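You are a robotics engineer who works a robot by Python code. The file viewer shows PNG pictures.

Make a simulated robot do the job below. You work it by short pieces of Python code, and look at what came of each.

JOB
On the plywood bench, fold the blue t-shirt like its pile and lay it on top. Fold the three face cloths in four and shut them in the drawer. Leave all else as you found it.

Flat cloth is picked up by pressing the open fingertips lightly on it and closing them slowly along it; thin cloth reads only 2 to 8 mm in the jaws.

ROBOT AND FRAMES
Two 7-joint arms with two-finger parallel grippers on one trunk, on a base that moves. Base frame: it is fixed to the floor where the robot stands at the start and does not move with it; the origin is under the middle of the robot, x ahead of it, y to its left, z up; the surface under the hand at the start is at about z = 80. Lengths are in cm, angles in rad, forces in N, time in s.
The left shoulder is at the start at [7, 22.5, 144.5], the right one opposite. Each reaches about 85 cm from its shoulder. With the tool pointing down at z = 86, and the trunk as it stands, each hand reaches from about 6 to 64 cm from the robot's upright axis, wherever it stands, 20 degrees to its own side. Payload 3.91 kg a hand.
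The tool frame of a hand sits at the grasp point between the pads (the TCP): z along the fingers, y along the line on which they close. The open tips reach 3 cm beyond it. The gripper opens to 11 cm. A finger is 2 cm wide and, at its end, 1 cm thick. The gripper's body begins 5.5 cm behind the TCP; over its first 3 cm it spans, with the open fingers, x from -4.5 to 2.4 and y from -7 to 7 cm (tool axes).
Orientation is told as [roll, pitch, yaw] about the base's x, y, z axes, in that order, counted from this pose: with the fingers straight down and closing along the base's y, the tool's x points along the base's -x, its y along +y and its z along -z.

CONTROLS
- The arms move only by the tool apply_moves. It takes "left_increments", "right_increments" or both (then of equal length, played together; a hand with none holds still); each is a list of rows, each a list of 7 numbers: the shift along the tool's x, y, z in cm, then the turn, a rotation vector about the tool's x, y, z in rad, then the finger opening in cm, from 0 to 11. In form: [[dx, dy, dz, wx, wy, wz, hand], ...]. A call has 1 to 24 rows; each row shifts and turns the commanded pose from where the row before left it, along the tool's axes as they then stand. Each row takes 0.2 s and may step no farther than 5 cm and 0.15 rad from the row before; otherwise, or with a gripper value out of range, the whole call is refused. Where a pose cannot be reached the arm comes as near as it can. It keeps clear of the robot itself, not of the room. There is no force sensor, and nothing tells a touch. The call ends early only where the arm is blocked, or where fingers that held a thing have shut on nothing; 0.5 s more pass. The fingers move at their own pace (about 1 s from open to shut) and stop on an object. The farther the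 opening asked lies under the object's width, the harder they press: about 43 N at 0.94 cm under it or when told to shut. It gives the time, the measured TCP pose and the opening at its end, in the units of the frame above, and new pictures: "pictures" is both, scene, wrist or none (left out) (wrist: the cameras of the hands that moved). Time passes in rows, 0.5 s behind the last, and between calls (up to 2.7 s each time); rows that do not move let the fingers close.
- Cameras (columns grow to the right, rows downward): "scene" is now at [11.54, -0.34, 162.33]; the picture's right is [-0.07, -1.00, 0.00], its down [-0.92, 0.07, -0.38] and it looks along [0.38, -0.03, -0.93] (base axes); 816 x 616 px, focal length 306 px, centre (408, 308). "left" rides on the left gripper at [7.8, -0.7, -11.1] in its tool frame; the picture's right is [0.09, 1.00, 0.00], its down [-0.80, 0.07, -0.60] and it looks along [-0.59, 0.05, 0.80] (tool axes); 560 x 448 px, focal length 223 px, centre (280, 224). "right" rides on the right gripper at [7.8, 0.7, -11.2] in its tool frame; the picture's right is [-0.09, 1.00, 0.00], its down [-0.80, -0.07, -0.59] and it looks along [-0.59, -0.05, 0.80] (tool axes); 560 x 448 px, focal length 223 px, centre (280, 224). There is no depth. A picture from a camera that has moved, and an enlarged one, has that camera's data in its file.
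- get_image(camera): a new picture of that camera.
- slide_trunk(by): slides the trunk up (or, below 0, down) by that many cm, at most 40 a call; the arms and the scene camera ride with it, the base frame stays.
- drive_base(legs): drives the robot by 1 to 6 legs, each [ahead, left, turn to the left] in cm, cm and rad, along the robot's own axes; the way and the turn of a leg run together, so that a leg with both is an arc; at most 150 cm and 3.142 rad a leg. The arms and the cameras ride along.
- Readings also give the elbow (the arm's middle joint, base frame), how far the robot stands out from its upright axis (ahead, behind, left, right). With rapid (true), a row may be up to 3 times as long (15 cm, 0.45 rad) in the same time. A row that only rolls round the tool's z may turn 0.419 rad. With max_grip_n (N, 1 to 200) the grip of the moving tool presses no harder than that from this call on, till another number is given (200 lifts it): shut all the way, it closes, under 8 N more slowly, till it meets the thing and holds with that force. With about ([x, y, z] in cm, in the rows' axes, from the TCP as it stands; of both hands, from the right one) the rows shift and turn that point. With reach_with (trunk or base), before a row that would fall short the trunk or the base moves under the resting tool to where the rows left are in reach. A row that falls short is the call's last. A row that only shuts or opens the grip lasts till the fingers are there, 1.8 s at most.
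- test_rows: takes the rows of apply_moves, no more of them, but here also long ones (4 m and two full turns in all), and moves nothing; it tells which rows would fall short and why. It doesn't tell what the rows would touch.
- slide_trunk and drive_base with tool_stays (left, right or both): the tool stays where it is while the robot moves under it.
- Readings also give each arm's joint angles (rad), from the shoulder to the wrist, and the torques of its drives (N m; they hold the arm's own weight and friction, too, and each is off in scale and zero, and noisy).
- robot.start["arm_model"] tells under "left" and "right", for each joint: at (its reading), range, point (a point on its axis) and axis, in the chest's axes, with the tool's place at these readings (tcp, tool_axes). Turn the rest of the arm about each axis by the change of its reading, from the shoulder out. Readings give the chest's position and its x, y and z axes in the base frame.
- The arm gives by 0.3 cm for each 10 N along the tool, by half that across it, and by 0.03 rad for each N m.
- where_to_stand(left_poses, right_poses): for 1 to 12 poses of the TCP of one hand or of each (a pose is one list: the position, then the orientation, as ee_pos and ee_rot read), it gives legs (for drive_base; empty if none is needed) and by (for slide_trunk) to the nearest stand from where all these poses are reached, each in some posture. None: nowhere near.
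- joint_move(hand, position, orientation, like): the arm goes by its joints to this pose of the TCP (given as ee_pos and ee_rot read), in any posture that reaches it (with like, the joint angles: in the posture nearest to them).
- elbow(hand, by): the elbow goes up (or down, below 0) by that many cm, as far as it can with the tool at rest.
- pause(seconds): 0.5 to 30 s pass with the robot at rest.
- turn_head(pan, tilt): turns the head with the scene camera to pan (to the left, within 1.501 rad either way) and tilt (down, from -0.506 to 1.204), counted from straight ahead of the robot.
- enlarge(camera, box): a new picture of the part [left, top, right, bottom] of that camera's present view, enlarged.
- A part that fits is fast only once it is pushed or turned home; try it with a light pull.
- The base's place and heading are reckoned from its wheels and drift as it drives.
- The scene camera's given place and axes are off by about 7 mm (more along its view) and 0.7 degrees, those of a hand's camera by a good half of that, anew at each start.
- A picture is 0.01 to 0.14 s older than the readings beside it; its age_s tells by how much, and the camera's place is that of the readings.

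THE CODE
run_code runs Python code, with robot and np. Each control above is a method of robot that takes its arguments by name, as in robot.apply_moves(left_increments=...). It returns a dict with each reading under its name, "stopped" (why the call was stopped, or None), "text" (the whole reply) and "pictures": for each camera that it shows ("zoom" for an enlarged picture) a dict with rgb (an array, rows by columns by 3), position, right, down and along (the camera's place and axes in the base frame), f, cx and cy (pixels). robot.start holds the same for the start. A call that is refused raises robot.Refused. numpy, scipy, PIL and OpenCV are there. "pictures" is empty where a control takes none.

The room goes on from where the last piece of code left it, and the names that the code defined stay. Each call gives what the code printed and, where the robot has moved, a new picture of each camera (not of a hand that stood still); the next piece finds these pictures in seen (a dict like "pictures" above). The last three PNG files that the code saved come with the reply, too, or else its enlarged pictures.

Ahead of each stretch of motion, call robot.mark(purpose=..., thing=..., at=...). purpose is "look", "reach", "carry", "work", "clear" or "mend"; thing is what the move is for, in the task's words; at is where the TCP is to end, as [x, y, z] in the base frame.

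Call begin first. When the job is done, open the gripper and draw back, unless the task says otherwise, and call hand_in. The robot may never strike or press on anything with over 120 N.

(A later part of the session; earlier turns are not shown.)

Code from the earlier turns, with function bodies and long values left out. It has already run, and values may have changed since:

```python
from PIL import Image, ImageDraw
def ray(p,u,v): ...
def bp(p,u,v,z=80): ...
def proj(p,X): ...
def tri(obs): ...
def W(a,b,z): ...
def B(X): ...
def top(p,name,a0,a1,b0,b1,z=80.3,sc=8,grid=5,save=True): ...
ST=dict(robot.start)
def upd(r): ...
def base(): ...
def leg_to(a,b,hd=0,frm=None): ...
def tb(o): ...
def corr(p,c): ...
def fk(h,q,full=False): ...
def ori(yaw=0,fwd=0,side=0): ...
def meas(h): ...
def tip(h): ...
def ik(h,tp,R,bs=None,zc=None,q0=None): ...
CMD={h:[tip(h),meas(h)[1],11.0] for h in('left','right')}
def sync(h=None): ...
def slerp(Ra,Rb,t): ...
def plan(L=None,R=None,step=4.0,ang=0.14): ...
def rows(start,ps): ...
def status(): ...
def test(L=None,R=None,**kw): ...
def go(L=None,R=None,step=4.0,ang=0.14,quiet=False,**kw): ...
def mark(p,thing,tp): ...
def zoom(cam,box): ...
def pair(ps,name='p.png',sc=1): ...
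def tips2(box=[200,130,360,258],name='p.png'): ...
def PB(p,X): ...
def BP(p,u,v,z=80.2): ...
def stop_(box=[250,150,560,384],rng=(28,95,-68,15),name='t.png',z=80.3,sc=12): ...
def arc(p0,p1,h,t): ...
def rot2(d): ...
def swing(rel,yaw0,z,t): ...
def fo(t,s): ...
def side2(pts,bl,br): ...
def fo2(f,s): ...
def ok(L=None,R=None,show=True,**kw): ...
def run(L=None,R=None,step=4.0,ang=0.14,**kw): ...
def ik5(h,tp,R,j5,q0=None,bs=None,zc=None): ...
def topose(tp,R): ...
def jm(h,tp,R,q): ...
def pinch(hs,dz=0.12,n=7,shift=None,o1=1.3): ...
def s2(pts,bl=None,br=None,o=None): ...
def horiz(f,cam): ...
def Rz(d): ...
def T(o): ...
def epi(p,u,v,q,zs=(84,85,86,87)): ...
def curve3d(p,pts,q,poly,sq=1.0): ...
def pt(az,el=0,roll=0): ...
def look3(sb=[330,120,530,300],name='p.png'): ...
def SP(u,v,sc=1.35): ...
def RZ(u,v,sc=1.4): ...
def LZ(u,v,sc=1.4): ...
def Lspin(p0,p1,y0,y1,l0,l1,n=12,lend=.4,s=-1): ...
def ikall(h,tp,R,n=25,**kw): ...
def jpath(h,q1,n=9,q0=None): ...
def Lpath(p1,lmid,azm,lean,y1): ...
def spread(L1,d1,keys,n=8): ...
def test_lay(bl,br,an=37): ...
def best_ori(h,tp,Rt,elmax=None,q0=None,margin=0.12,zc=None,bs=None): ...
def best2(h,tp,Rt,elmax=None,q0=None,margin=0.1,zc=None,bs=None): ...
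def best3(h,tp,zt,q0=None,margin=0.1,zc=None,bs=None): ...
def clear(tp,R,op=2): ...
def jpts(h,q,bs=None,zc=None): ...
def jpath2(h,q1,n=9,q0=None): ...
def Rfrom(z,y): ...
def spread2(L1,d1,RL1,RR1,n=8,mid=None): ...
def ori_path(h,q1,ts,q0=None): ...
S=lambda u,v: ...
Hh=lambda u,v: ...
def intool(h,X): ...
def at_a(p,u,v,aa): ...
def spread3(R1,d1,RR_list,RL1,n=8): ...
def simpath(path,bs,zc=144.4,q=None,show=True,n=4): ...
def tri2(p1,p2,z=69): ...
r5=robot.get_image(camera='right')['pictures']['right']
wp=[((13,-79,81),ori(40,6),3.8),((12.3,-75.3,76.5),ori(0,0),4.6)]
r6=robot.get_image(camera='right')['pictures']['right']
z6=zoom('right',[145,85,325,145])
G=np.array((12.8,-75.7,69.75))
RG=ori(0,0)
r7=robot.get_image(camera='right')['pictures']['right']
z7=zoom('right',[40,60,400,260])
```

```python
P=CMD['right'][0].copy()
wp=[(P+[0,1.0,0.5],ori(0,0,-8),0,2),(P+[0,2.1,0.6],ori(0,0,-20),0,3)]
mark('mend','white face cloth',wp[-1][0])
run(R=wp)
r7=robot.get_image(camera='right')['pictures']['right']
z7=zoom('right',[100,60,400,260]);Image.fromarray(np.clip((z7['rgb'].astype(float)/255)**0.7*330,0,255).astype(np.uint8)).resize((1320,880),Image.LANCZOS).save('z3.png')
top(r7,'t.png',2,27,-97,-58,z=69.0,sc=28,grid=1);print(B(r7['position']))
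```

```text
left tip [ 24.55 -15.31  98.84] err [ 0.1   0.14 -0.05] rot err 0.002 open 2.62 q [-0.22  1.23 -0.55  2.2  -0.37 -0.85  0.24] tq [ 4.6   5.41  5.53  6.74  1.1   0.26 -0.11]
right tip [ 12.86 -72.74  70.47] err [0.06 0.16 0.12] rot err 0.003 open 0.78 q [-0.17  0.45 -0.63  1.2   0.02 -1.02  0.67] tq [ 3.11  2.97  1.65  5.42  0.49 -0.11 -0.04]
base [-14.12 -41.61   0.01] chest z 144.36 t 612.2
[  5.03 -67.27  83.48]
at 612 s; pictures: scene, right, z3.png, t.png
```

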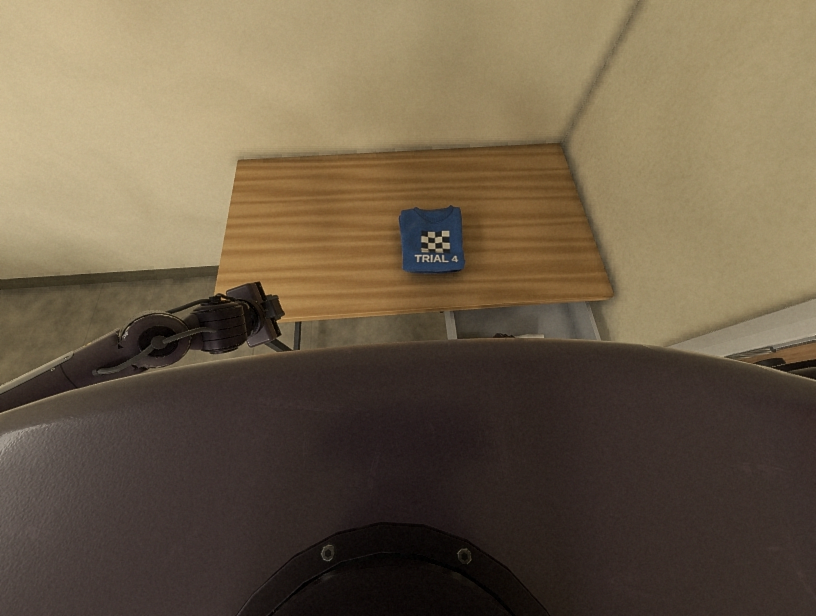

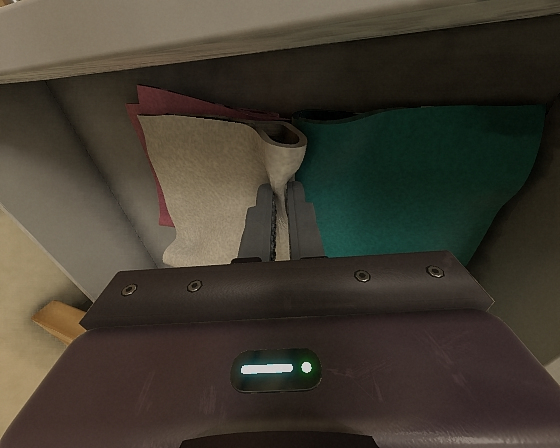

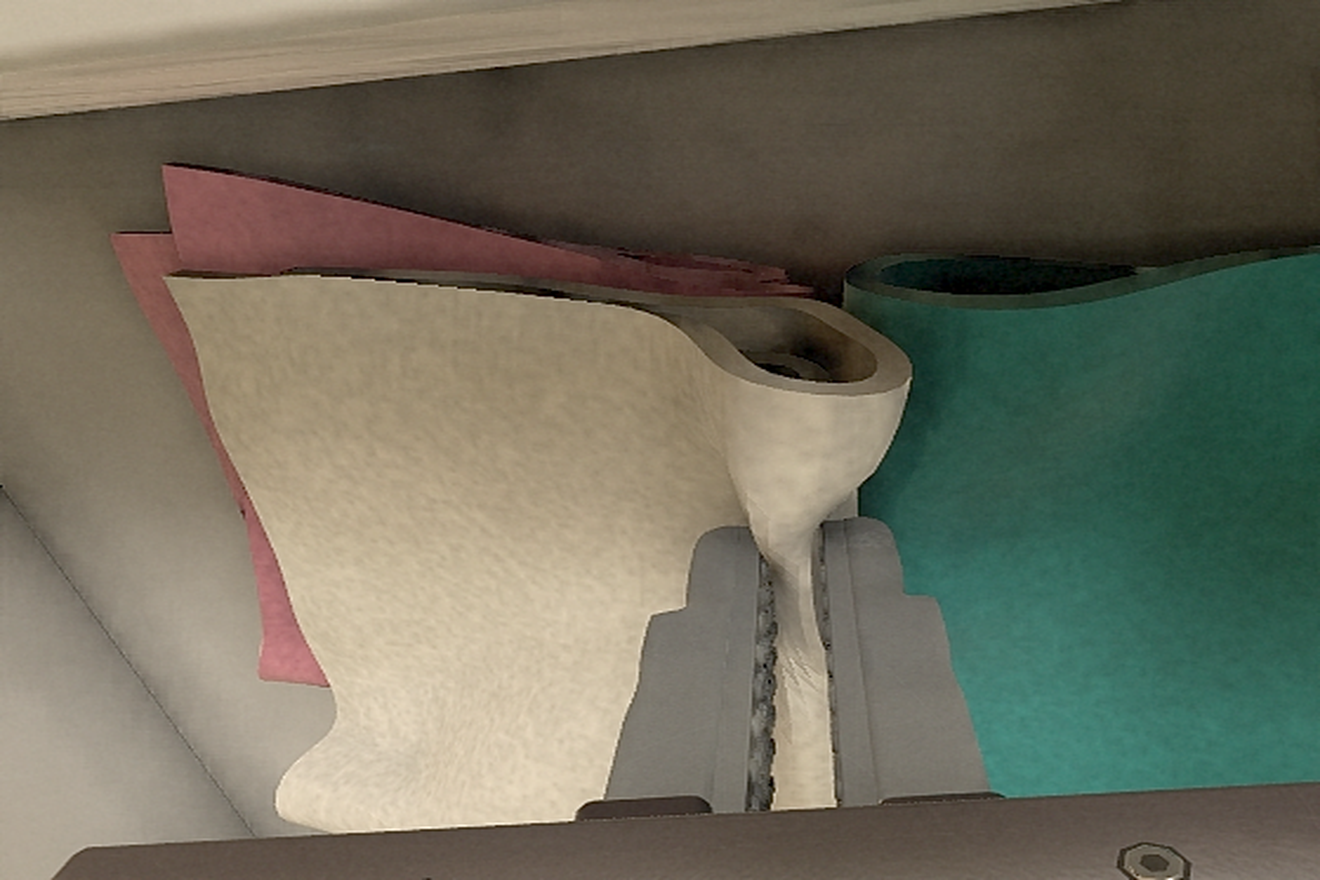

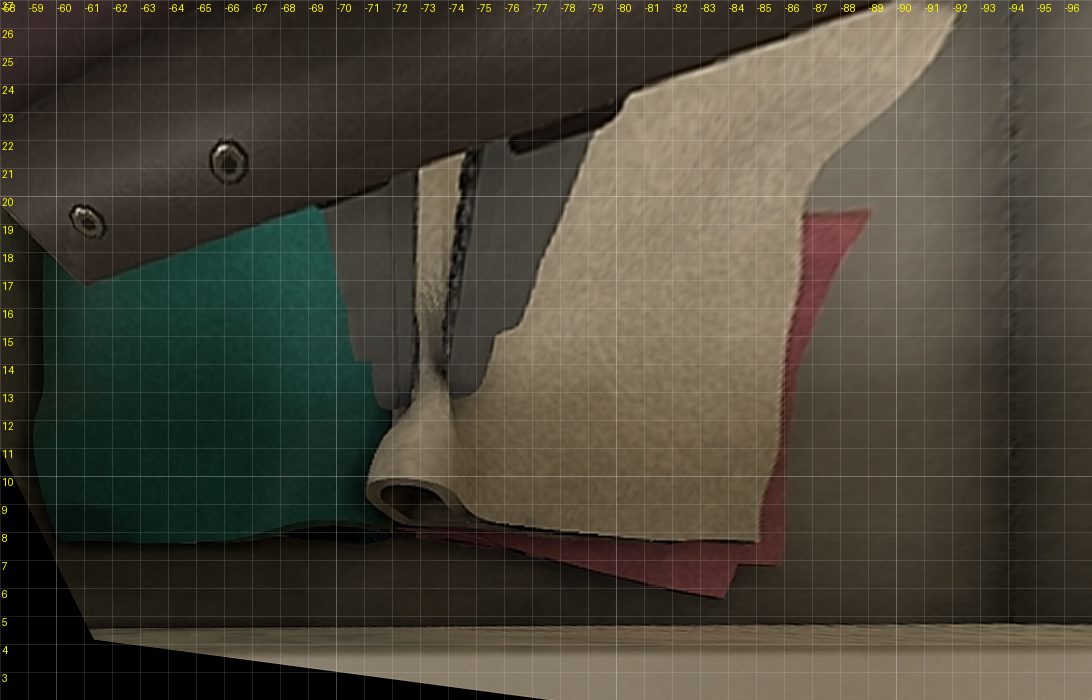

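```python
z8=zoom('right',[380,70,560,270]);Image.fromarray(np.clip((z8['rgb'].astype(float)/255)**0.55*360,0,255).astype(np.uint8)).resize((900,1000),Image.LANCZOS).save('z3.png')
top(r7,'t.png',2,27,-97,-54,z=66.5,sc=26,grid=1);
```

```text
at 612 s; pictures: z3.png, t.png
```

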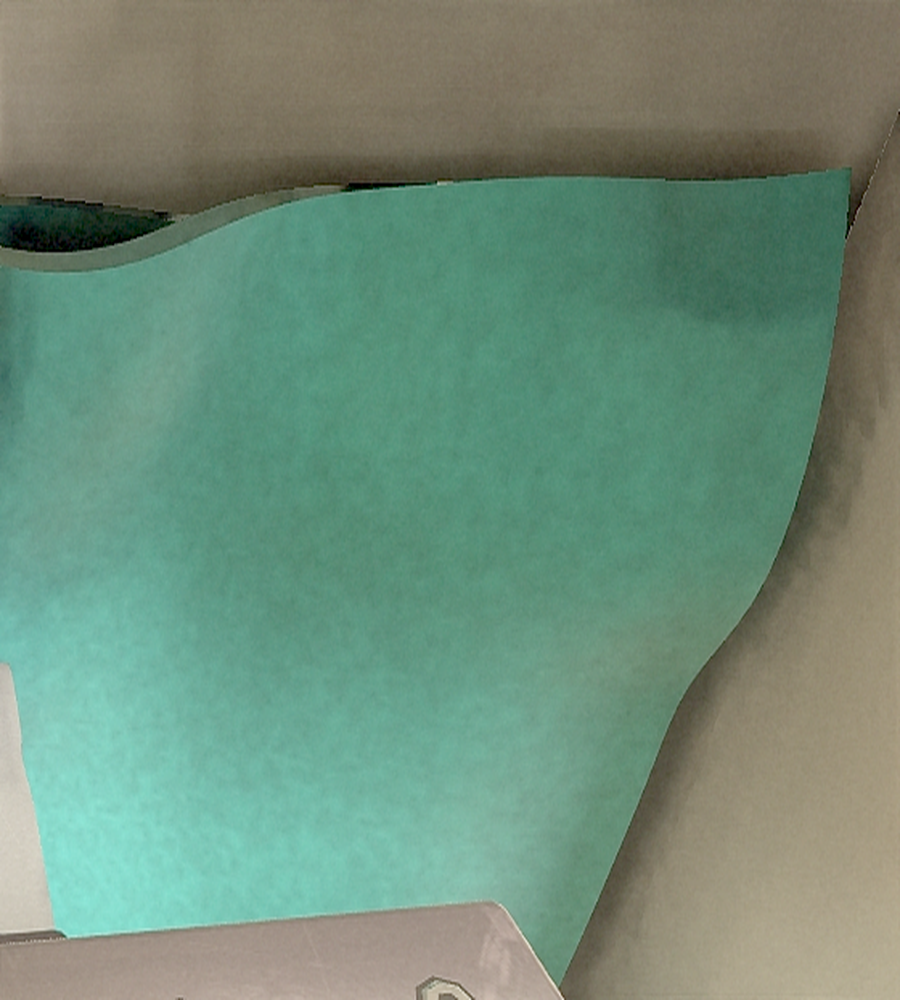

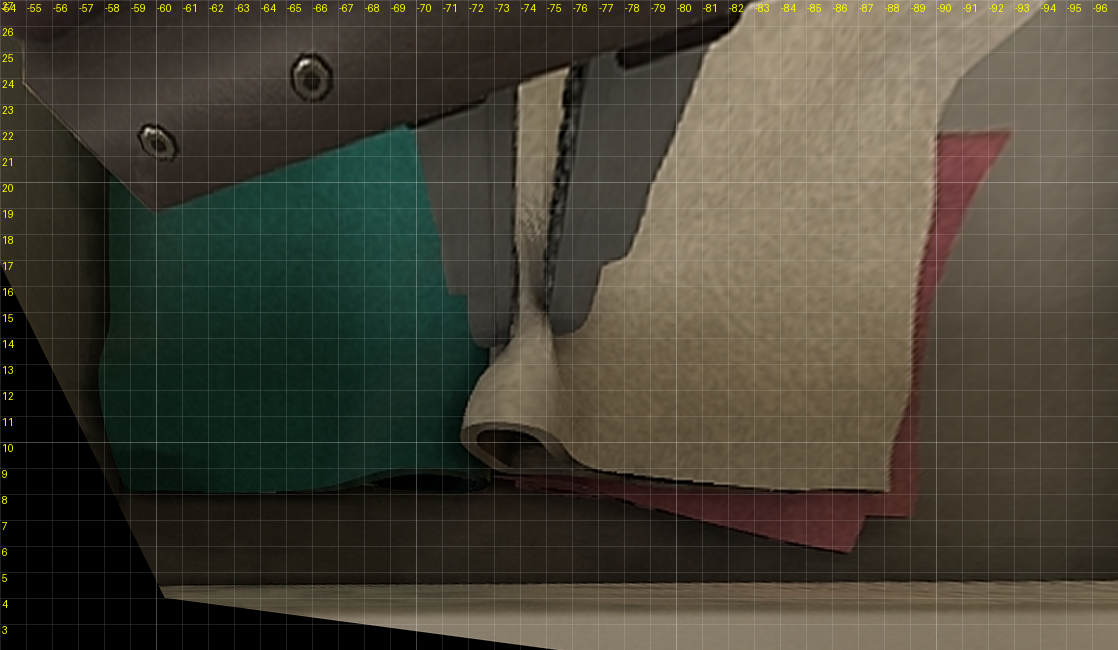

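```python
P=CMD['right'][0].copy()
wp=[(P+[0,0.0,0.6],None,2.5,3),(P+[0,1.0,3.4],None,2.5,3),(P+[-0.5,0.3,8],ori(0,2,-12),2.6),((10,-75,86),ori(10,10,0),3.0)]
mark('clear','white face cloth',wp[-1][0])
run(R=wp)
r8=robot.get_image(camera='right')['pictures']['right']
Image.fromarray(r8['rgb']).resize((1120,896)).save('r.png')
z8=zoom('right',[160,40,460,240]);Image.fromarray(np.clip((z8['rgb'].astype(float)/255)**0.7*330,0,255).astype(np.uint8)).resize((1320,880),Image.LANCZOS).save('z3.png')
top(r8,'t.png',2,27,-97,-54,z=69.5,sc=26,grid=1);print(B(r8['position']))
```

```text
left tip [ 24.47 -15.39  98.87] err [ 0.02  0.06 -0.02] rot err 0.000 open 2.62 q [-0.22  1.23 -0.55  2.2  -0.37 -0.85  0.24] tq [ 5.72  4.89  5.83  5.87  0.91  0.2  -0.09]
right tip [ 10.11 -74.82  86.2 ] err [0.11 0.18 0.2 ] rot err 0.008 open 2.96 q [-0.78  0.55  0.15  1.93 -0.67 -0.82  0.73] tq [-0.13  3.37  2.66  6.3   0.46  0.13 -0.1 ]
base [-14.13 -41.61   0.01] chest z 144.38 t 615.0
[  0.01 -75.54  98.75]
at 615 s; pictures: scene, right, r.png, z3.png, t.png
```

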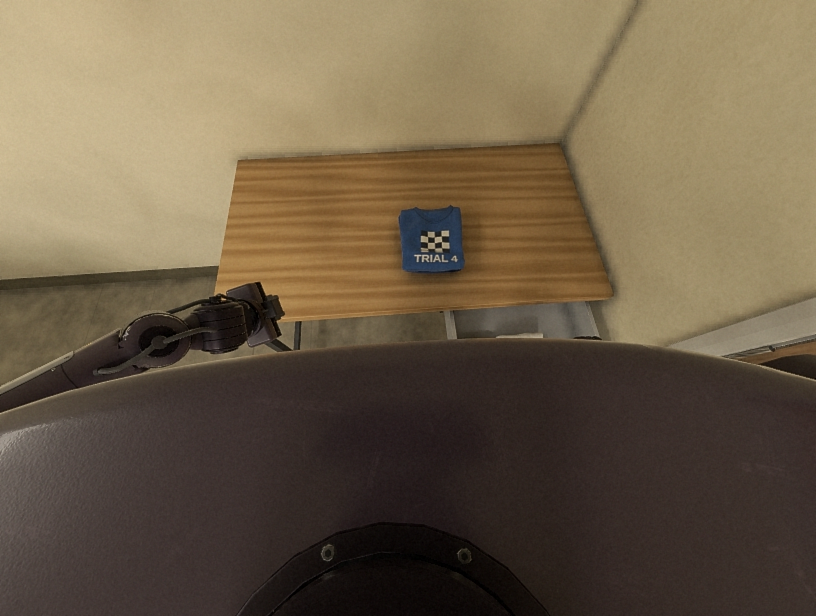

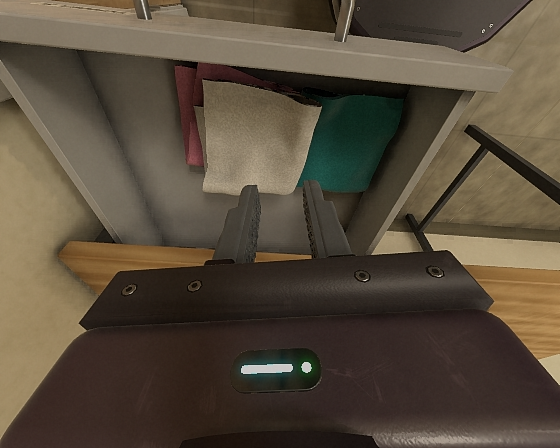

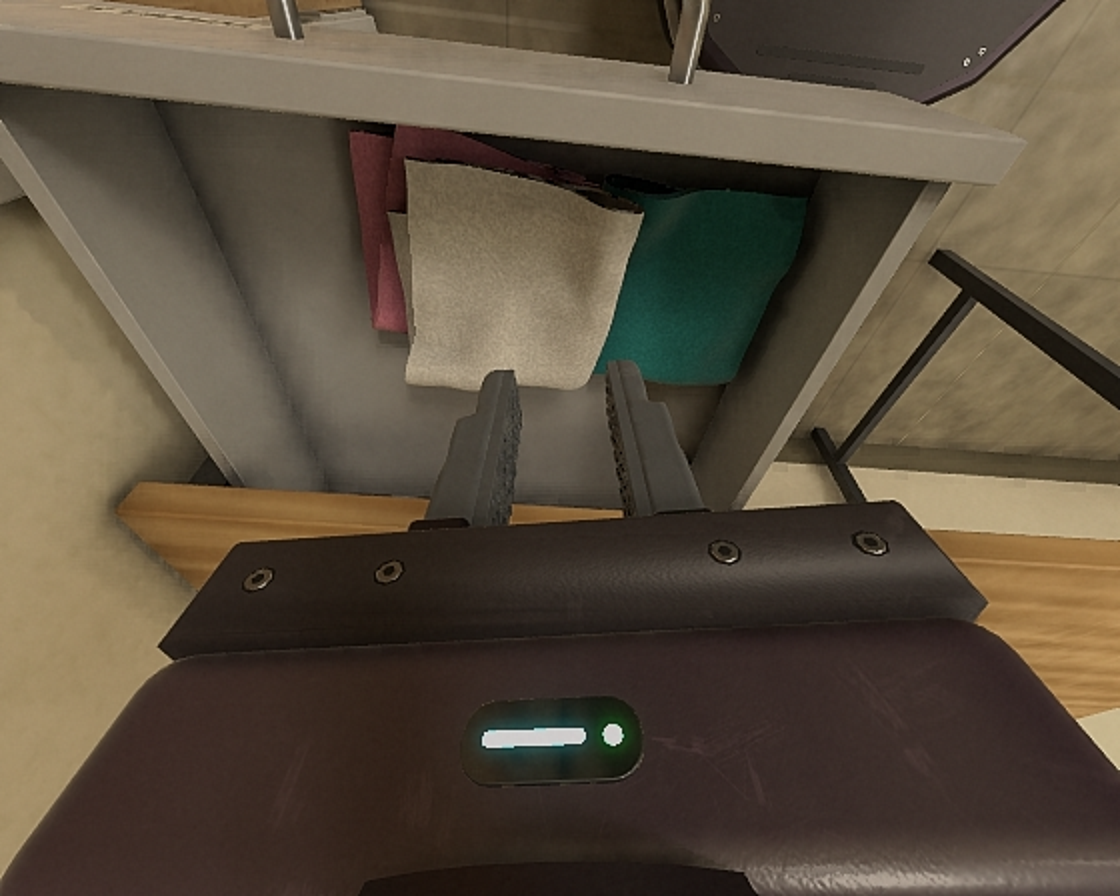

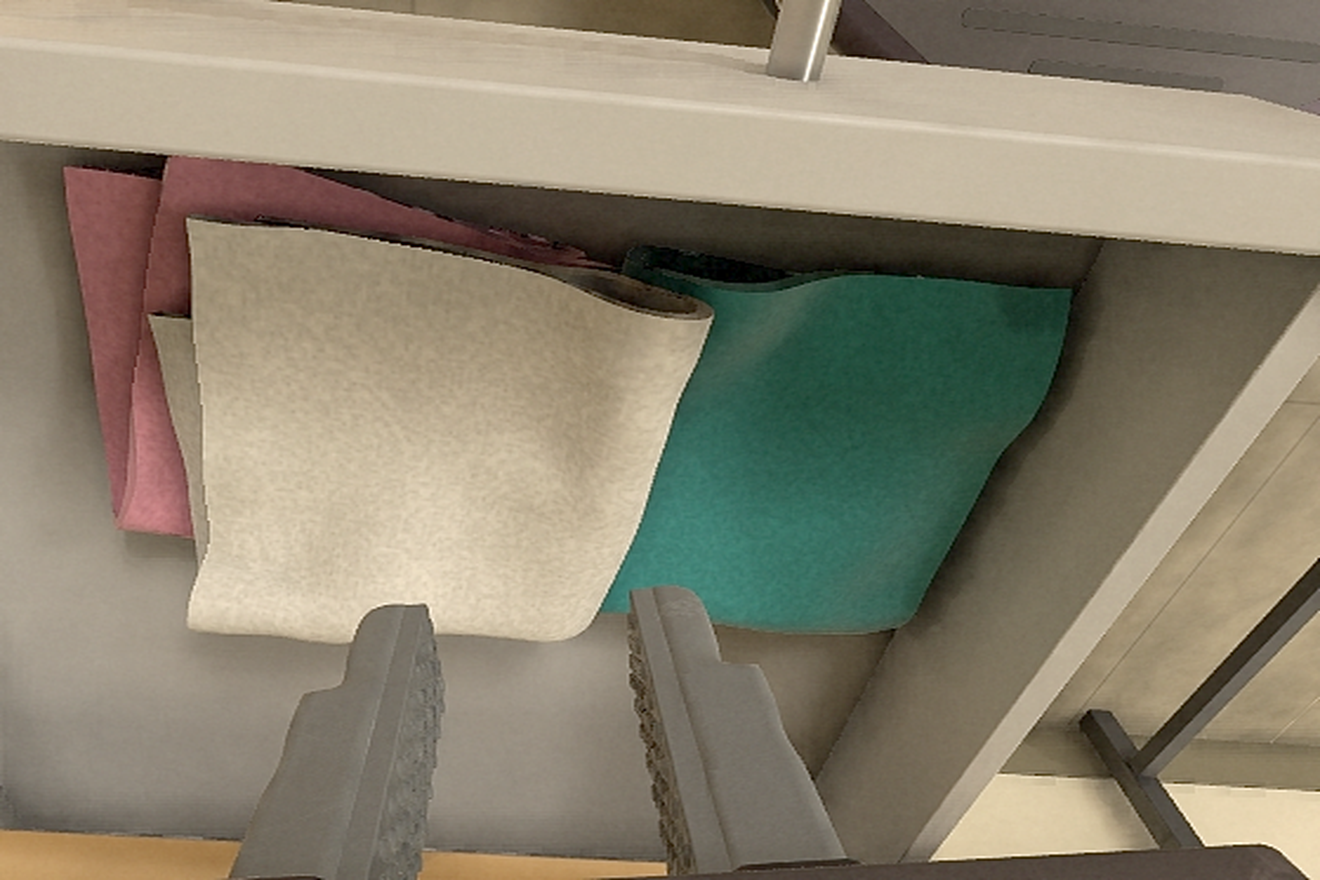

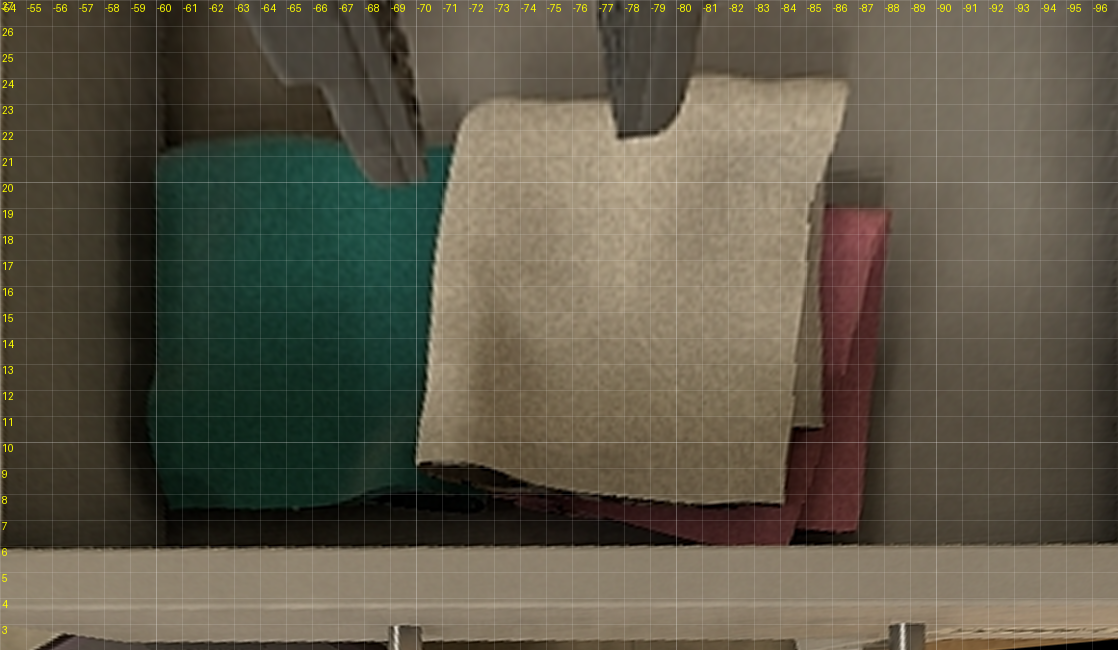

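```python
bs=tuple(base())
for F,dz in ((58,10),(64,14)):
    print(F,dz)
    OHc=ori(90,F);zf=OHc[:,2]
    bar=np.array((-0.2,-78.5,71.1));T0=bar+1.3*zf;T1=T0+[27.9,0,0]
    pre=T0-6.5*zf
    q=simpath([(tip('right'),CMD['right'][1]),((4,-77,85),ori(50,30)),(pre+[0,0,dz],OHc)],bs,144.4)
    q=simpath([(pre,OHc),(T0,OHc),((T0+T1)/2,OHc),(T1,OHc),(T1-7*zf,OHc),(T1+[-12,0,14],ori(90,45))],bs,144.4-dz,q)
    print('body front corner',(T1+OHc@np.array([0,7,-8.5])).round(1),(T1+OHc@np.array([0,-7,-8.5])).round(1))
# handle bar check from the wrist picture
top(r8,'t.png',-3,8,-97,-60,z=71.1,sc=26,grid=1);top(r5,'z.png',-5,8,-97,-60,z=71.1,sc=26,grid=1);
```

```text
58 10
[ 10.1 -74.8  86.2] e 0.00 q [-0.79  0.55  0.14  1.93 -0.65 -0.82  0.72] margin 0.36 j0 elb [-24. -80. 125.] wr [  6. -75. 108.] (np.float64(93.95), np.float64(85.97))
[  4 -77  85] e 0.00 q [-1.1   0.94 -0.26  1.87  0.32 -0.26 -0.02] margin 0.05 j0 elb [-22. -88. 134.] wr [ -7. -77. 104.] (np.float64(88.91), np.float64(83.91))
[ -4.6 -78.5  83.9] e 0.00 q [-0.98  0.62 -0.54  1.28  0.9   0.54 -0.66] margin 0.17 j0 elb [-27. -81. 129.] wr [-23. -79.  96.] (np.float64(82.42), np.float64(82.16))
[ -4.6 -78.5  73.9] e 0.00 q [-0.98  0.62 -0.54  1.28  0.9   0.54 -0.66] margin 0.17 j0 elb [-27. -81. 119.] wr [-23. -79.  86.] (np.float64(72.42), np.float64(72.16))
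[  0.9 -78.5  70.4] e 0.00 q [-0.82  0.59 -0.55  1.19  0.79  0.49 -0.69] margin 0.34 j0 elb [-24. -80. 116.] wr [-18. -79.  82.] (np.float64(68.98), np.float64(68.72))
[ 14.9 -78.5  70.4] e 0.00 q [-0.59  0.67 -0.55  1.29  0.6   0.26 -0.74] margin 0.56 j0 elb [-19. -82. 113.] wr [ -4. -79.  82.] (np.float64(68.98), np.float64(68.72))
[ 28.8 -78.5  70.4] e 0.00 q [-0.27  0.64 -0.57  1.17  0.38  0.13 -0.76] margin 0.89 j0 elb [-12. -81. 110.] wr [ 10. -79.  82.] (np.float64(68.98), np.float64(68.72))
[ 22.9 -78.5  74.1] e 0.00 q [-0.51  0.76 -0.52  1.43  0.49  0.08 -0.74] margin 0.64 j0 elb [-16. -84. 114.] wr [  4. -79.  86.] (np.float64(72.69), np.float64(72.42))
[ 16.8 -78.5  84.4] e 0.00 q [-1.05  1.3  -0.29  2.02  0.57 -0.32 -0.5 ] margin 0.10 j0 elb [-13. -93. 128.] wr [  1. -79. 100.] (np.float64(85.47), np.float64(83.0))
body front corner [ 17.9 -78.5  69. ] [ 25.3 -78.5  80.9]
64 14
[ 10.1 -74.8  86.2] e 0.00 q [-0.79  0.55  0.14  1.93 -0.65 -0.82  0.72] margin 0.36 j0 elb [-24. -80. 125.] wr [  6. -75. 108.] (np.float64(93.95), np.float64(85.97))
[  4 -77  85] e 0.00 q [-1.1   0.94 -0.26  1.87  0.32 -0.26 -0.02] margin 0.05 j0 elb [-22. -88. 134.] wr [ -7. -77. 104.] (np.float64(88.91), np.float64(83.91))
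[ -4.9 -78.5  87.4] e 0.00 q [-1.02  0.62 -0.56  1.29  1.05  0.6  -0.6 ] margin 0.13 j0 elb [-27. -81. 130.] wr [-25. -79.  97.] (np.float64(84.81), np.float64(85.58))
[ -4.9 -78.5  73.4] e 0.00 q [-1.02  0.62 -0.56  1.29  1.05  0.6  -0.6 ] margin 0.13 j0 elb [-27. -81. 116.] wr [-25. -79.  83.] (np.float64(70.81), np.float64(71.58))
[  1.  -78.5  70.5] e 0.00 q [-0.87  0.62 -0.57  1.26  0.94  0.53 -0.64] margin 0.28 j0 elb [-25. -81. 113.] wr [-19. -79.  80.] (np.float64(67.96), np.float64(68.73))
[ 14.9 -78.5  70.5] e 0.00 q [-0.66  0.72 -0.57  1.38  0.74  0.29 -0.71] margin 0.49 j0 elb [-20. -83. 111.] wr [ -5. -79.  80.] (np.float64(67.96), np.float64(68.73))
[ 28.9 -78.5  70.5] e 0.00 q [-0.33  0.7  -0.58  1.29  0.5   0.15 -0.73] margin 0.82 j0 elb [-13. -83. 107.] wr [  9. -79.  80.] (np.float64(67.96), np.float64(68.73))
[ 22.6 -78.5  73.6] e 0.00 q [-0.57  0.8  -0.54  1.5   0.63  0.13 -0.72] margin 0.59 j0 elb [-17. -85. 111.] wr [  3. -79.  83.] (np.float64(71.03), np.float64(71.8))
[ 16.9 -78.5  84.5] e 0.00 q [-1.    1.66 -0.52  2.14  0.83 -0.44 -0.32] margin 0.15 j0 elb [ -5. -94. 130.] wr [  1. -79. 100.] (np.float64(85.59), np.float64(83.12))
body front corner [ 18.2 -78.5  68. ] [ 24.3 -78.5  80.5]
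at 615 s; pictures: t.png, z.png
```

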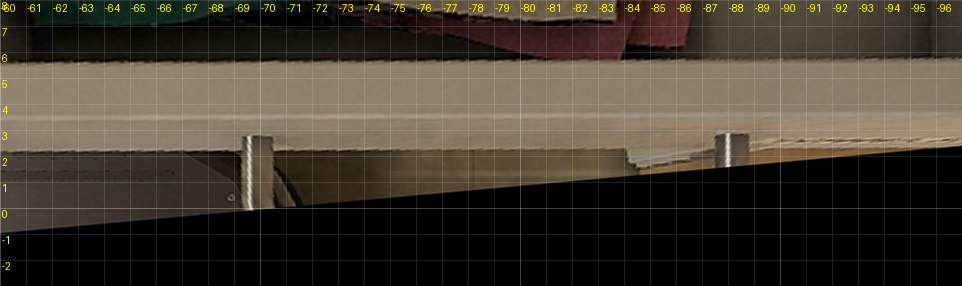

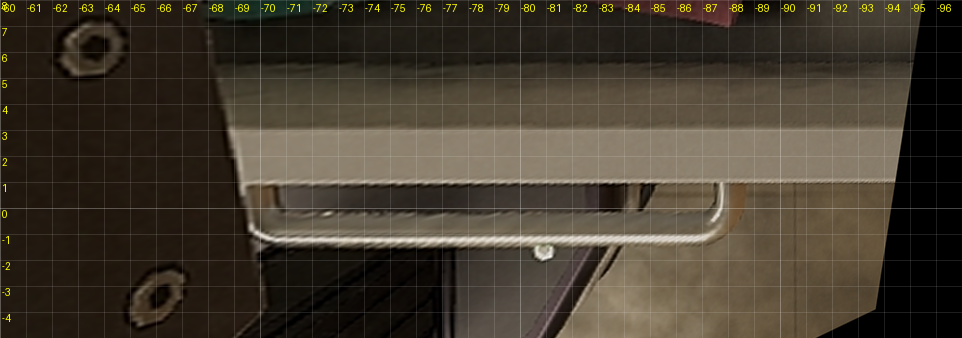

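```python
for F,dz in ((47,0),(50,6)):
    print(F,dz)
    OHc=ori(90,F);zf=OHc[:,2]
    bar=np.array((-0.7,-77.5,71.1));T0=bar+1.3*zf;T1=T0+[27.9,0,0]
    pre=T0-6.5*zf
    q=simpath([(tip('right'),CMD['right'][1]),((3,-77,82.5),ori(50,25)),(pre+[0,0,dz],OHc)],bs,144.4)
    q=simpath([(pre,OHc),(T0,OHc),((T0+T1)/2,OHc),(T1,OHc),(T1-7*zf,OHc),(T1+[-10,0,12],ori(90,40))],bs,144.4-dz,q)
    print('body front corner',(T1+OHc@np.array([0,-7,-8.5])).round(1))
top(r8,'t.png',24,34,-110,-55,z=80,sc=22,grid=1);top(r5,'z.png',24,34,-110,-55,z=80,sc=22,grid=1);
```

```text
47 0
[ 10.1 -74.8  86.2] e 0.00 q [-0.79  0.55  0.14  1.93 -0.65 -0.82  0.72] margin 0.36 j0 elb [-24. -80. 125.] wr [  6. -75. 108.] (np.float64(93.95), np.float64(85.97))
[  3.  -77.   82.5] e 0.00 q [-1.08  0.73 -0.11  1.82  0.07 -0.3  -0.15] margin 0.08 j0 elb [-26. -84. 132.] wr [ -6. -77. 102.] (np.float64(87.29), np.float64(81.58))
[ -4.5 -77.5  74.6] e 0.00 q [-0.82  0.48 -0.44  1.08  0.54  0.49 -0.84] margin 0.34 j0 elb [-25. -77. 125.] wr [-21. -78.  90.] (np.float64(75.32), np.float64(73.18))
[ -4.5 -77.5  74.6] e 0.00 q [-0.82  0.48 -0.44  1.08  0.54  0.49 -0.84] margin 0.34 j0 elb [-25. -77. 125.] wr [-21. -78.  90.] (np.float64(75.32), np.float64(73.18))
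[  0.3 -77.5  70.2] e 0.00 q [-0.59  0.4  -0.46  0.84  0.46  0.52 -0.86] margin 0.56 j0 elb [-21. -75. 120.] wr [-16. -78.  85.] (np.float64(70.89), np.float64(68.75))
[ 14.2 -77.5  70.2] e 0.00 q [-0.38  0.45 -0.48  0.9   0.31  0.3  -0.88] margin 0.77 j0 elb [-15. -77. 118.] wr [ -2. -78.  85.] (np.float64(70.89), np.float64(68.75))
[ 28.2 -77.5  70.2] e 0.00 q [-0.02  0.4  -0.52  0.67  0.16  0.23 -0.9 ] margin 0.63 j3 elb [ -6. -75. 116.] wr [ 12. -78.  85.] (np.float64(70.89), np.float64(68.75))
[ 23.  -77.5  75. ] e 0.00 q [-0.33  0.56 -0.47  1.14  0.22  0.07 -0.87] margin 0.82 j0 elb [-14. -79. 119.] wr [  7. -78.  90.] (np.float64(75.66), np.float64(73.52))
[ 18.2 -77.5  82.2] e 0.00 q [-0.65  0.8  -0.35  1.62  0.19 -0.21 -0.77] margin 0.50 j0 elb [-18. -85. 126.] wr [  4. -78.  99.] (np.float64(84.23), np.float64(80.93))
body front corner [ 26.7 -77.5  81.1]
50 6
[ 10.1 -74.8  86.2] e 0.00 q [-0.79  0.55  0.14  1.93 -0.65 -0.82  0.72] margin 0.36 j0 elb [-24. -80. 125.] wr [  6. -75. 108.] (np.float64(93.95), np.float64(85.97))
[  3.  -77.   82.5] e 0.00 q [-1.08  0.73 -0.11  1.82  0.07 -0.3  -0.15] margin 0.08 j0 elb [-26. -84. 132.] wr [ -6. -77. 102.] (np.float64(87.29), np.float64(81.58))
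[ -4.7 -77.5  80.4] e 0.00 q [-1.01  0.56 -0.39  1.33  0.61  0.46 -0.85] margin 0.15 j0 elb [-28. -79. 129.] wr [-22. -78.  95.] (np.float64(80.54), np.float64(78.91))
[ -4.7 -77.5  74.4] e 0.00 q [-1.01  0.56 -0.39  1.33  0.61  0.46 -0.85] margin 0.15 j0 elb [-28. -79. 123.] wr [-22. -78.  89.] (np.float64(74.54), np.float64(72.91))
[  0.3 -77.5  70.3] e 0.00 q [-0.81  0.51 -0.42  1.18  0.52  0.44 -0.86] margin 0.34 j0 elb [-25. -78. 119.] wr [-17. -78.  84.] (np.float64(70.37), np.float64(68.73))
[ 14.2 -77.5  70.3] e 0.00 q [-0.58  0.57 -0.42  1.24  0.36  0.2  -0.88] margin 0.57 j0 elb [-19. -80. 116.] wr [ -3. -78.  84.] (np.float64(70.37), np.float64(68.73))
[ 28.2 -77.5  70.3] e 0.00 q [-0.23  0.53 -0.45  1.08  0.18  0.08 -0.89] margin 0.92 j0 elb [-11. -79. 112.] wr [ 11. -78.  84.] (np.float64(70.37), np.float64(68.73))
[ 22.8 -77.5  74.8] e 0.00 q [-0.5   0.65 -0.38  1.41  0.26 -0.   -0.86] margin 0.65 j0 elb [-17. -82. 116.] wr [  6. -78.  89.] (np.float64(74.87), np.float64(73.23))
[ 18.2 -77.5  82.3] e 0.00 q [-0.84  0.91 -0.2   1.86  0.18 -0.31 -0.71] margin 0.31 j0 elb [-20. -88. 124.] wr [  4. -78.  99.] (np.float64(84.28), np.float64(80.98))
body front corner [ 26.2 -77.5  81.1]
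at 615 s; pictures: t.png, z.png
```

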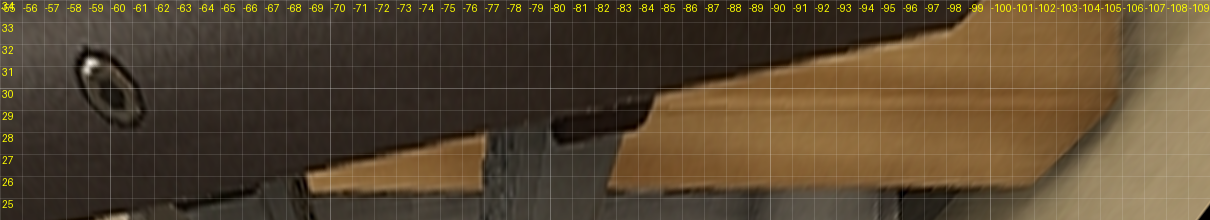

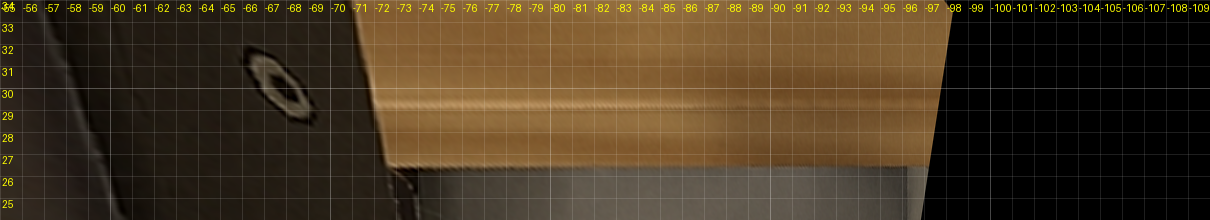

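```python
OHc=ori(90,50);zf=OHc[:,2]
bar=np.array((-0.7,-78,71.1));T0=bar+1.3*zf;pre=T0-5.0*zf
wp=[((3,-77,82.3),ori(50,25),3.6),((-2.5,-78,77.8),ori(78,43),4.0),(pre,OHc,4.0,2)]
mark('reach','drawer handle',T0)
run(R=wp);print(B(ST['right_elbow']))
r9=robot.get_image(camera='right')['pictures']['right']
I=Image.fromarray(r9['rgb']).resize((1120,896));d=ImageDraw.Draw(I)
for b in np.arange(-88,-69,2.):
    u=proj(r9,W(-0.7,b,71.1)[None])[0]*2;d.ellipse([u[0]-2,u[1]-2,u[0]+2,u[1]+2],fill=(255,0,0))
I.save('r.png')
```

```text
left tip [ 24.43 -15.36  98.86] err [-0.02  0.09 -0.03] rot err 0.002 open 2.62 q [-0.22  1.23 -0.55  2.2  -0.37 -0.85  0.24] tq [ 5.19  4.99  5.51  5.93  1.07  0.18 -0.13]
right tip [ -3.46 -77.78  73.65] err [0.08 0.22 0.17] rot err 0.003 open 3.98 q [-0.73  0.43 -0.45  0.94  0.57  0.58 -0.81] tq [-4.89  3.82  0.39  1.52  1.05  0.79 -0.04]
base [-14.12 -41.61   0.01] chest z 144.38 t 618.2
[-24.1  -75.86 122.6 ]
at 618 s; pictures: scene, right, r.png
```

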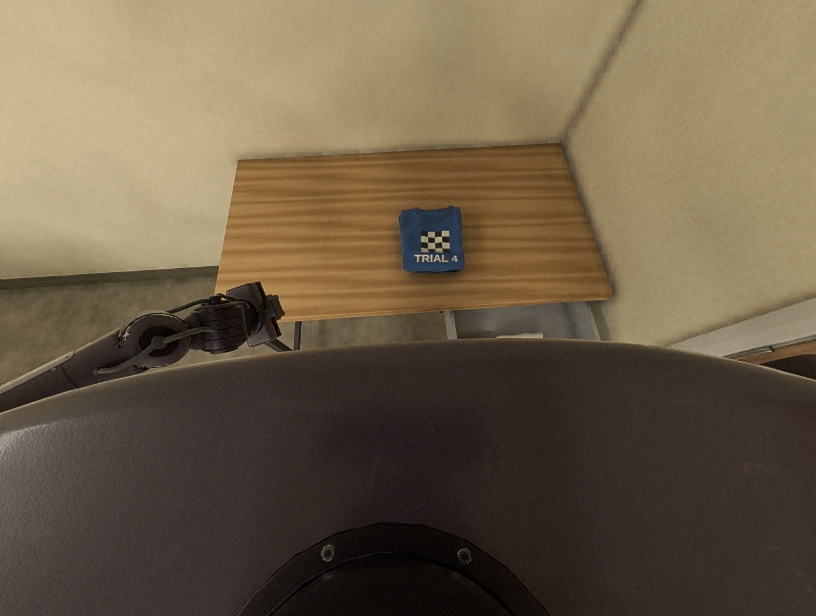

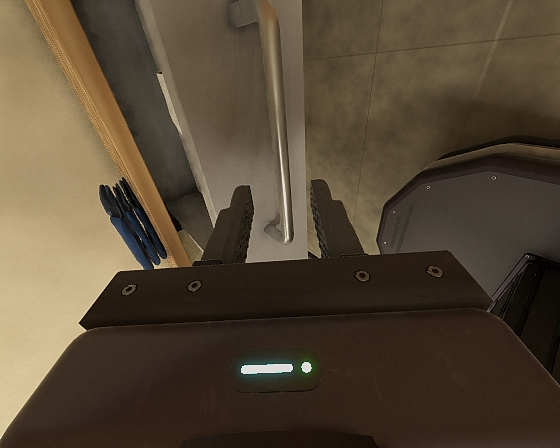

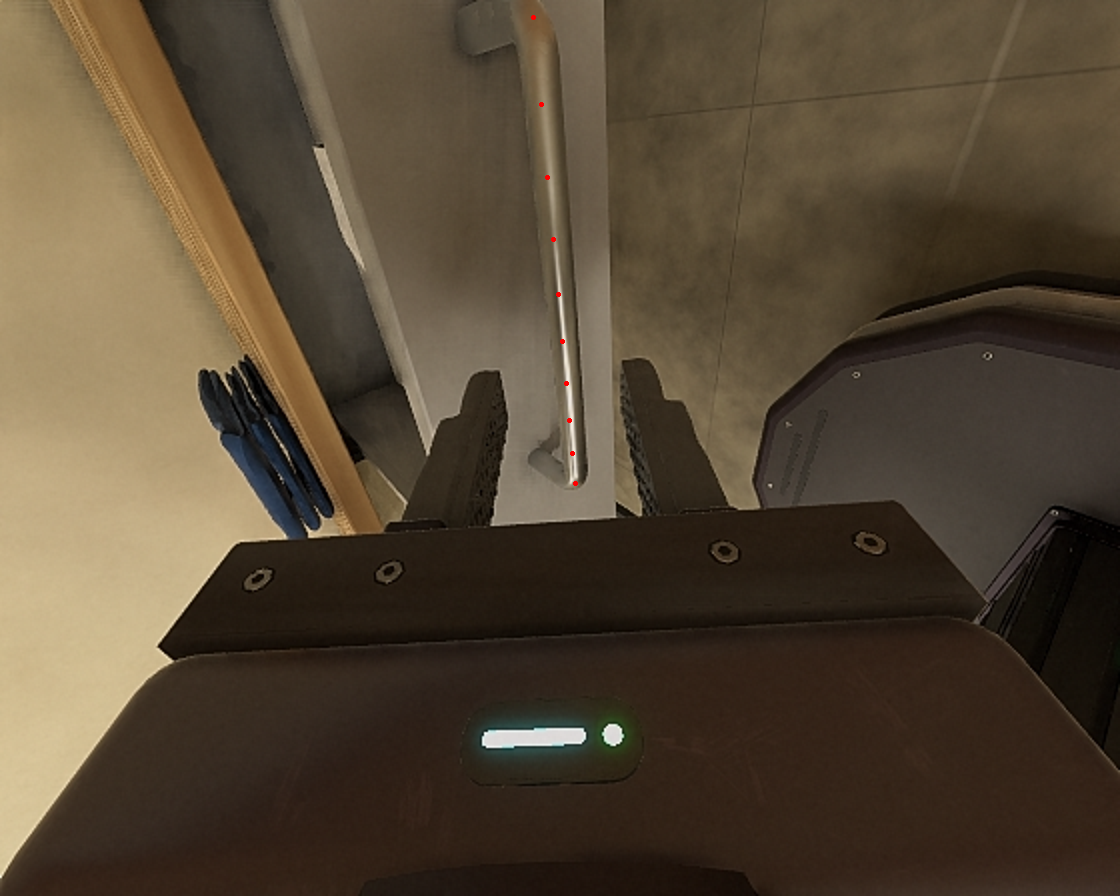

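```python
run(R=[(T0-1.5*zf,OHc,3.2,2),(T0,OHc,2.6,2),(None,None,0,1)])
print('grip',ST['right_opening'])
assert 0.8<ST['right_opening']<1.6
mark('work','drawer',T0+[27.9,0,0])
ds=[0.6,2,4.3,7.3,10.5,13.7,16.9,19.9,22.5,24.5,25.9,26.8]
run(R=[(T0+[x,0,0],OHc,0) for x in ds])
r10=robot.get_image(camera='right')['pictures']['right']
Image.fromarray(r10['rgb']).resize((1120,896)).save('r.png')
```

```text
left tip [ 24.45 -15.37  98.86] err [-0.    0.08 -0.03] rot err 0.002 open 2.62 q [-0.22  1.23 -0.55  2.2  -0.37 -0.85  0.24] tq [ 5.06  4.93  5.72  6.04  1.01  0.21 -0.09]
right tip [  0.35 -77.82  70.4 ] err [0.05 0.18 0.13] rot err 0.003 open 1.16 q [-0.56  0.38 -0.46  0.76  0.5   0.61 -0.83] tq [-3.43  3.58  0.26  1.44  1.14  1.07 -0.06]
base [-14.13 -41.61   0.01] chest z 144.38 t 619.8
grip 1.16
left tip [ 24.43 -15.29  98.85] err [-0.02  0.16 -0.04] rot err 0.002 open 2.62 q [-0.22  1.23 -0.55  2.2  -0.37 -0.85  0.24] tq [ 5.34  5.3   5.58  6.14  0.96  0.21 -0.09]
right tip [ 26.73 -77.67  70.39] err [-0.37  0.33  0.13] rot err 0.007 open 1.16 q [-0.05  0.4  -0.55  0.65  0.22  0.3  -0.87] tq [6.22 4.9  2.33 4.51 1.58 0.86 0.11]
base [-14.13 -41.61   0.01] chest z 144.38 t 622.6
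at 623 s; pictures: scene, right, r.png
```

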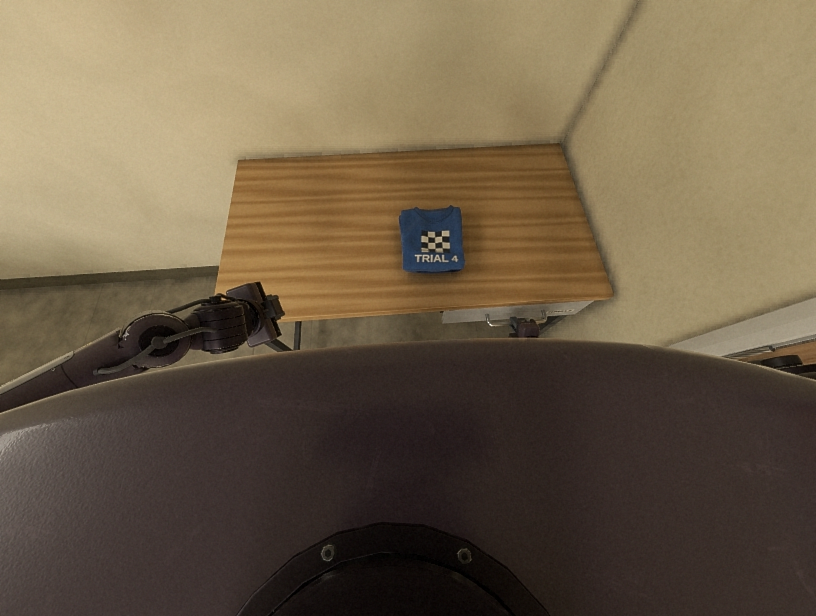

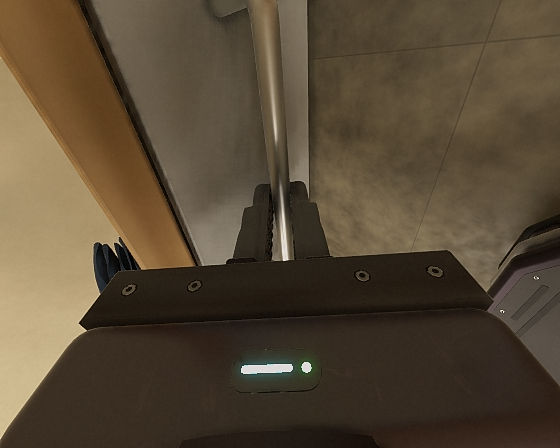

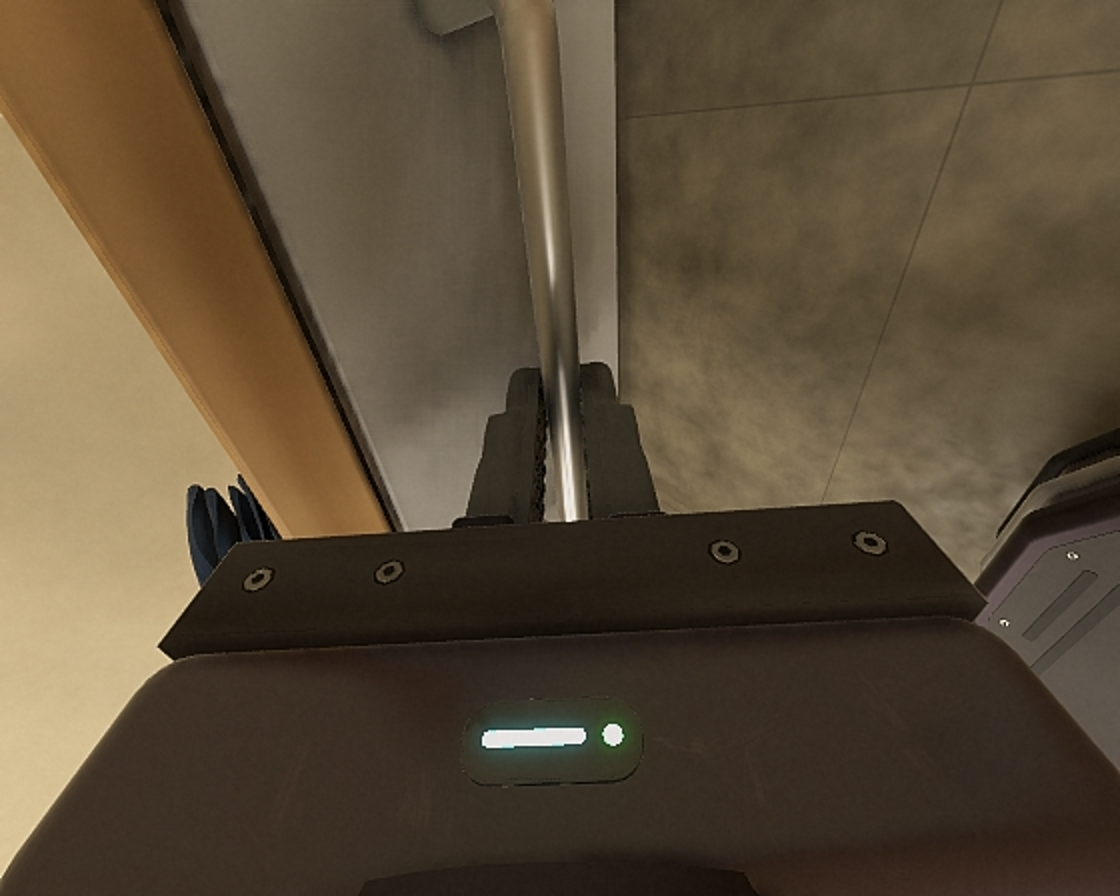

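```python
x=26.8
for dx,n in ((1.5,3),(0.5,1),(0.5,1),(0.4,1)):
    x+=dx
    go(R=[(T0+[x,0,0],OHc,0,n)],quiet=True)
    e=tip('right')-CMD['right'][0];print(round(x,1),tip('right').round(2),e.round(2),np.round(ST['right_joint torques'],1))
    if e[0]<-0.62: break
```

```text
28.3 [ 28.25 -77.66  70.39] [-0.35  0.34  0.13] [6.8 5.  2.5 4.8 1.7 0.7 0.1]
28.8 [ 28.49 -77.66  70.39] [-0.61  0.34  0.12] [8.8 4.7 2.6 4.7 1.7 0.8 0.1]
29.3 [ 28.49 -77.66  70.39] [-1.11  0.34  0.12] [10.7  5.1  3.   6.5  2.1  1.   0.1]
at 625 s; pictures: scene, right
```

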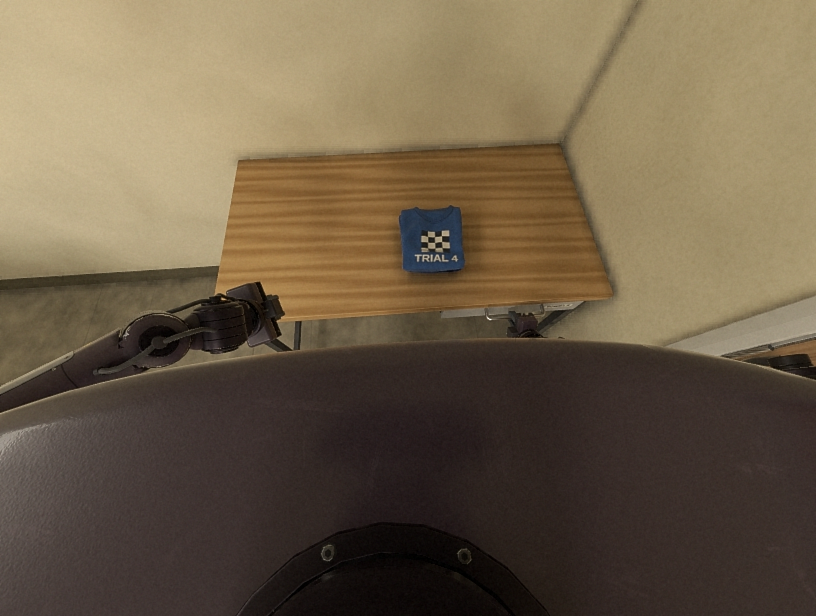

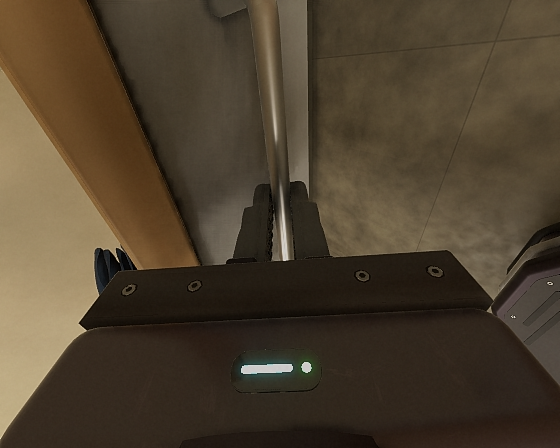

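```python
T1=np.array((28.55,-77.9,70.3))
wp=[(T1,OHc,0,1),(T1,OHc,3.2,1),(T1-4*zf,OHc,3.6,2),(T1+[-12,1,9],ori(88,45),6.0)]
mark('clear','drawer handle',wp[-1][0])
run(R=wp);print(B(ST['right_elbow']))
r11=robot.get_image(camera='right')['pictures']['right']
Image.fromarray(r11['rgb']).resize((1120,896)).save('r.png')
zs=zoom('scene',[380,185,630,345]);Image.fromarray(zs['rgb']).resize((1250,800),Image.LANCZOS).save('z.png')
top(r11,'t.png',22,36,-104,-54,z=71.1,sc=22,grid=1);
```

```text
left tip [ 24.48 -15.38  98.85] err [ 0.03  0.07 -0.04] rot err 0.002 open 2.62 q [-0.22  1.23 -0.55  2.2  -0.37 -0.85  0.24] tq [ 6.07  4.78  6.05  5.83  0.92  0.18 -0.15]
right tip [ 16.56 -76.82  79.41] err [0.01 0.08 0.11] rot err 0.003 open 5.98 q [-0.6   0.71 -0.45  1.47  0.33 -0.04 -0.78] tq [ 0.21  5.11  2.14  4.25  1.07  0.97 -0.02]
base [-14.12 -41.61   0.01] chest z 144.38 t 627.6
[-18.86 -83.   124.2 ]
at 628 s; pictures: scene, right, left, r.png, z.png, t.png
```

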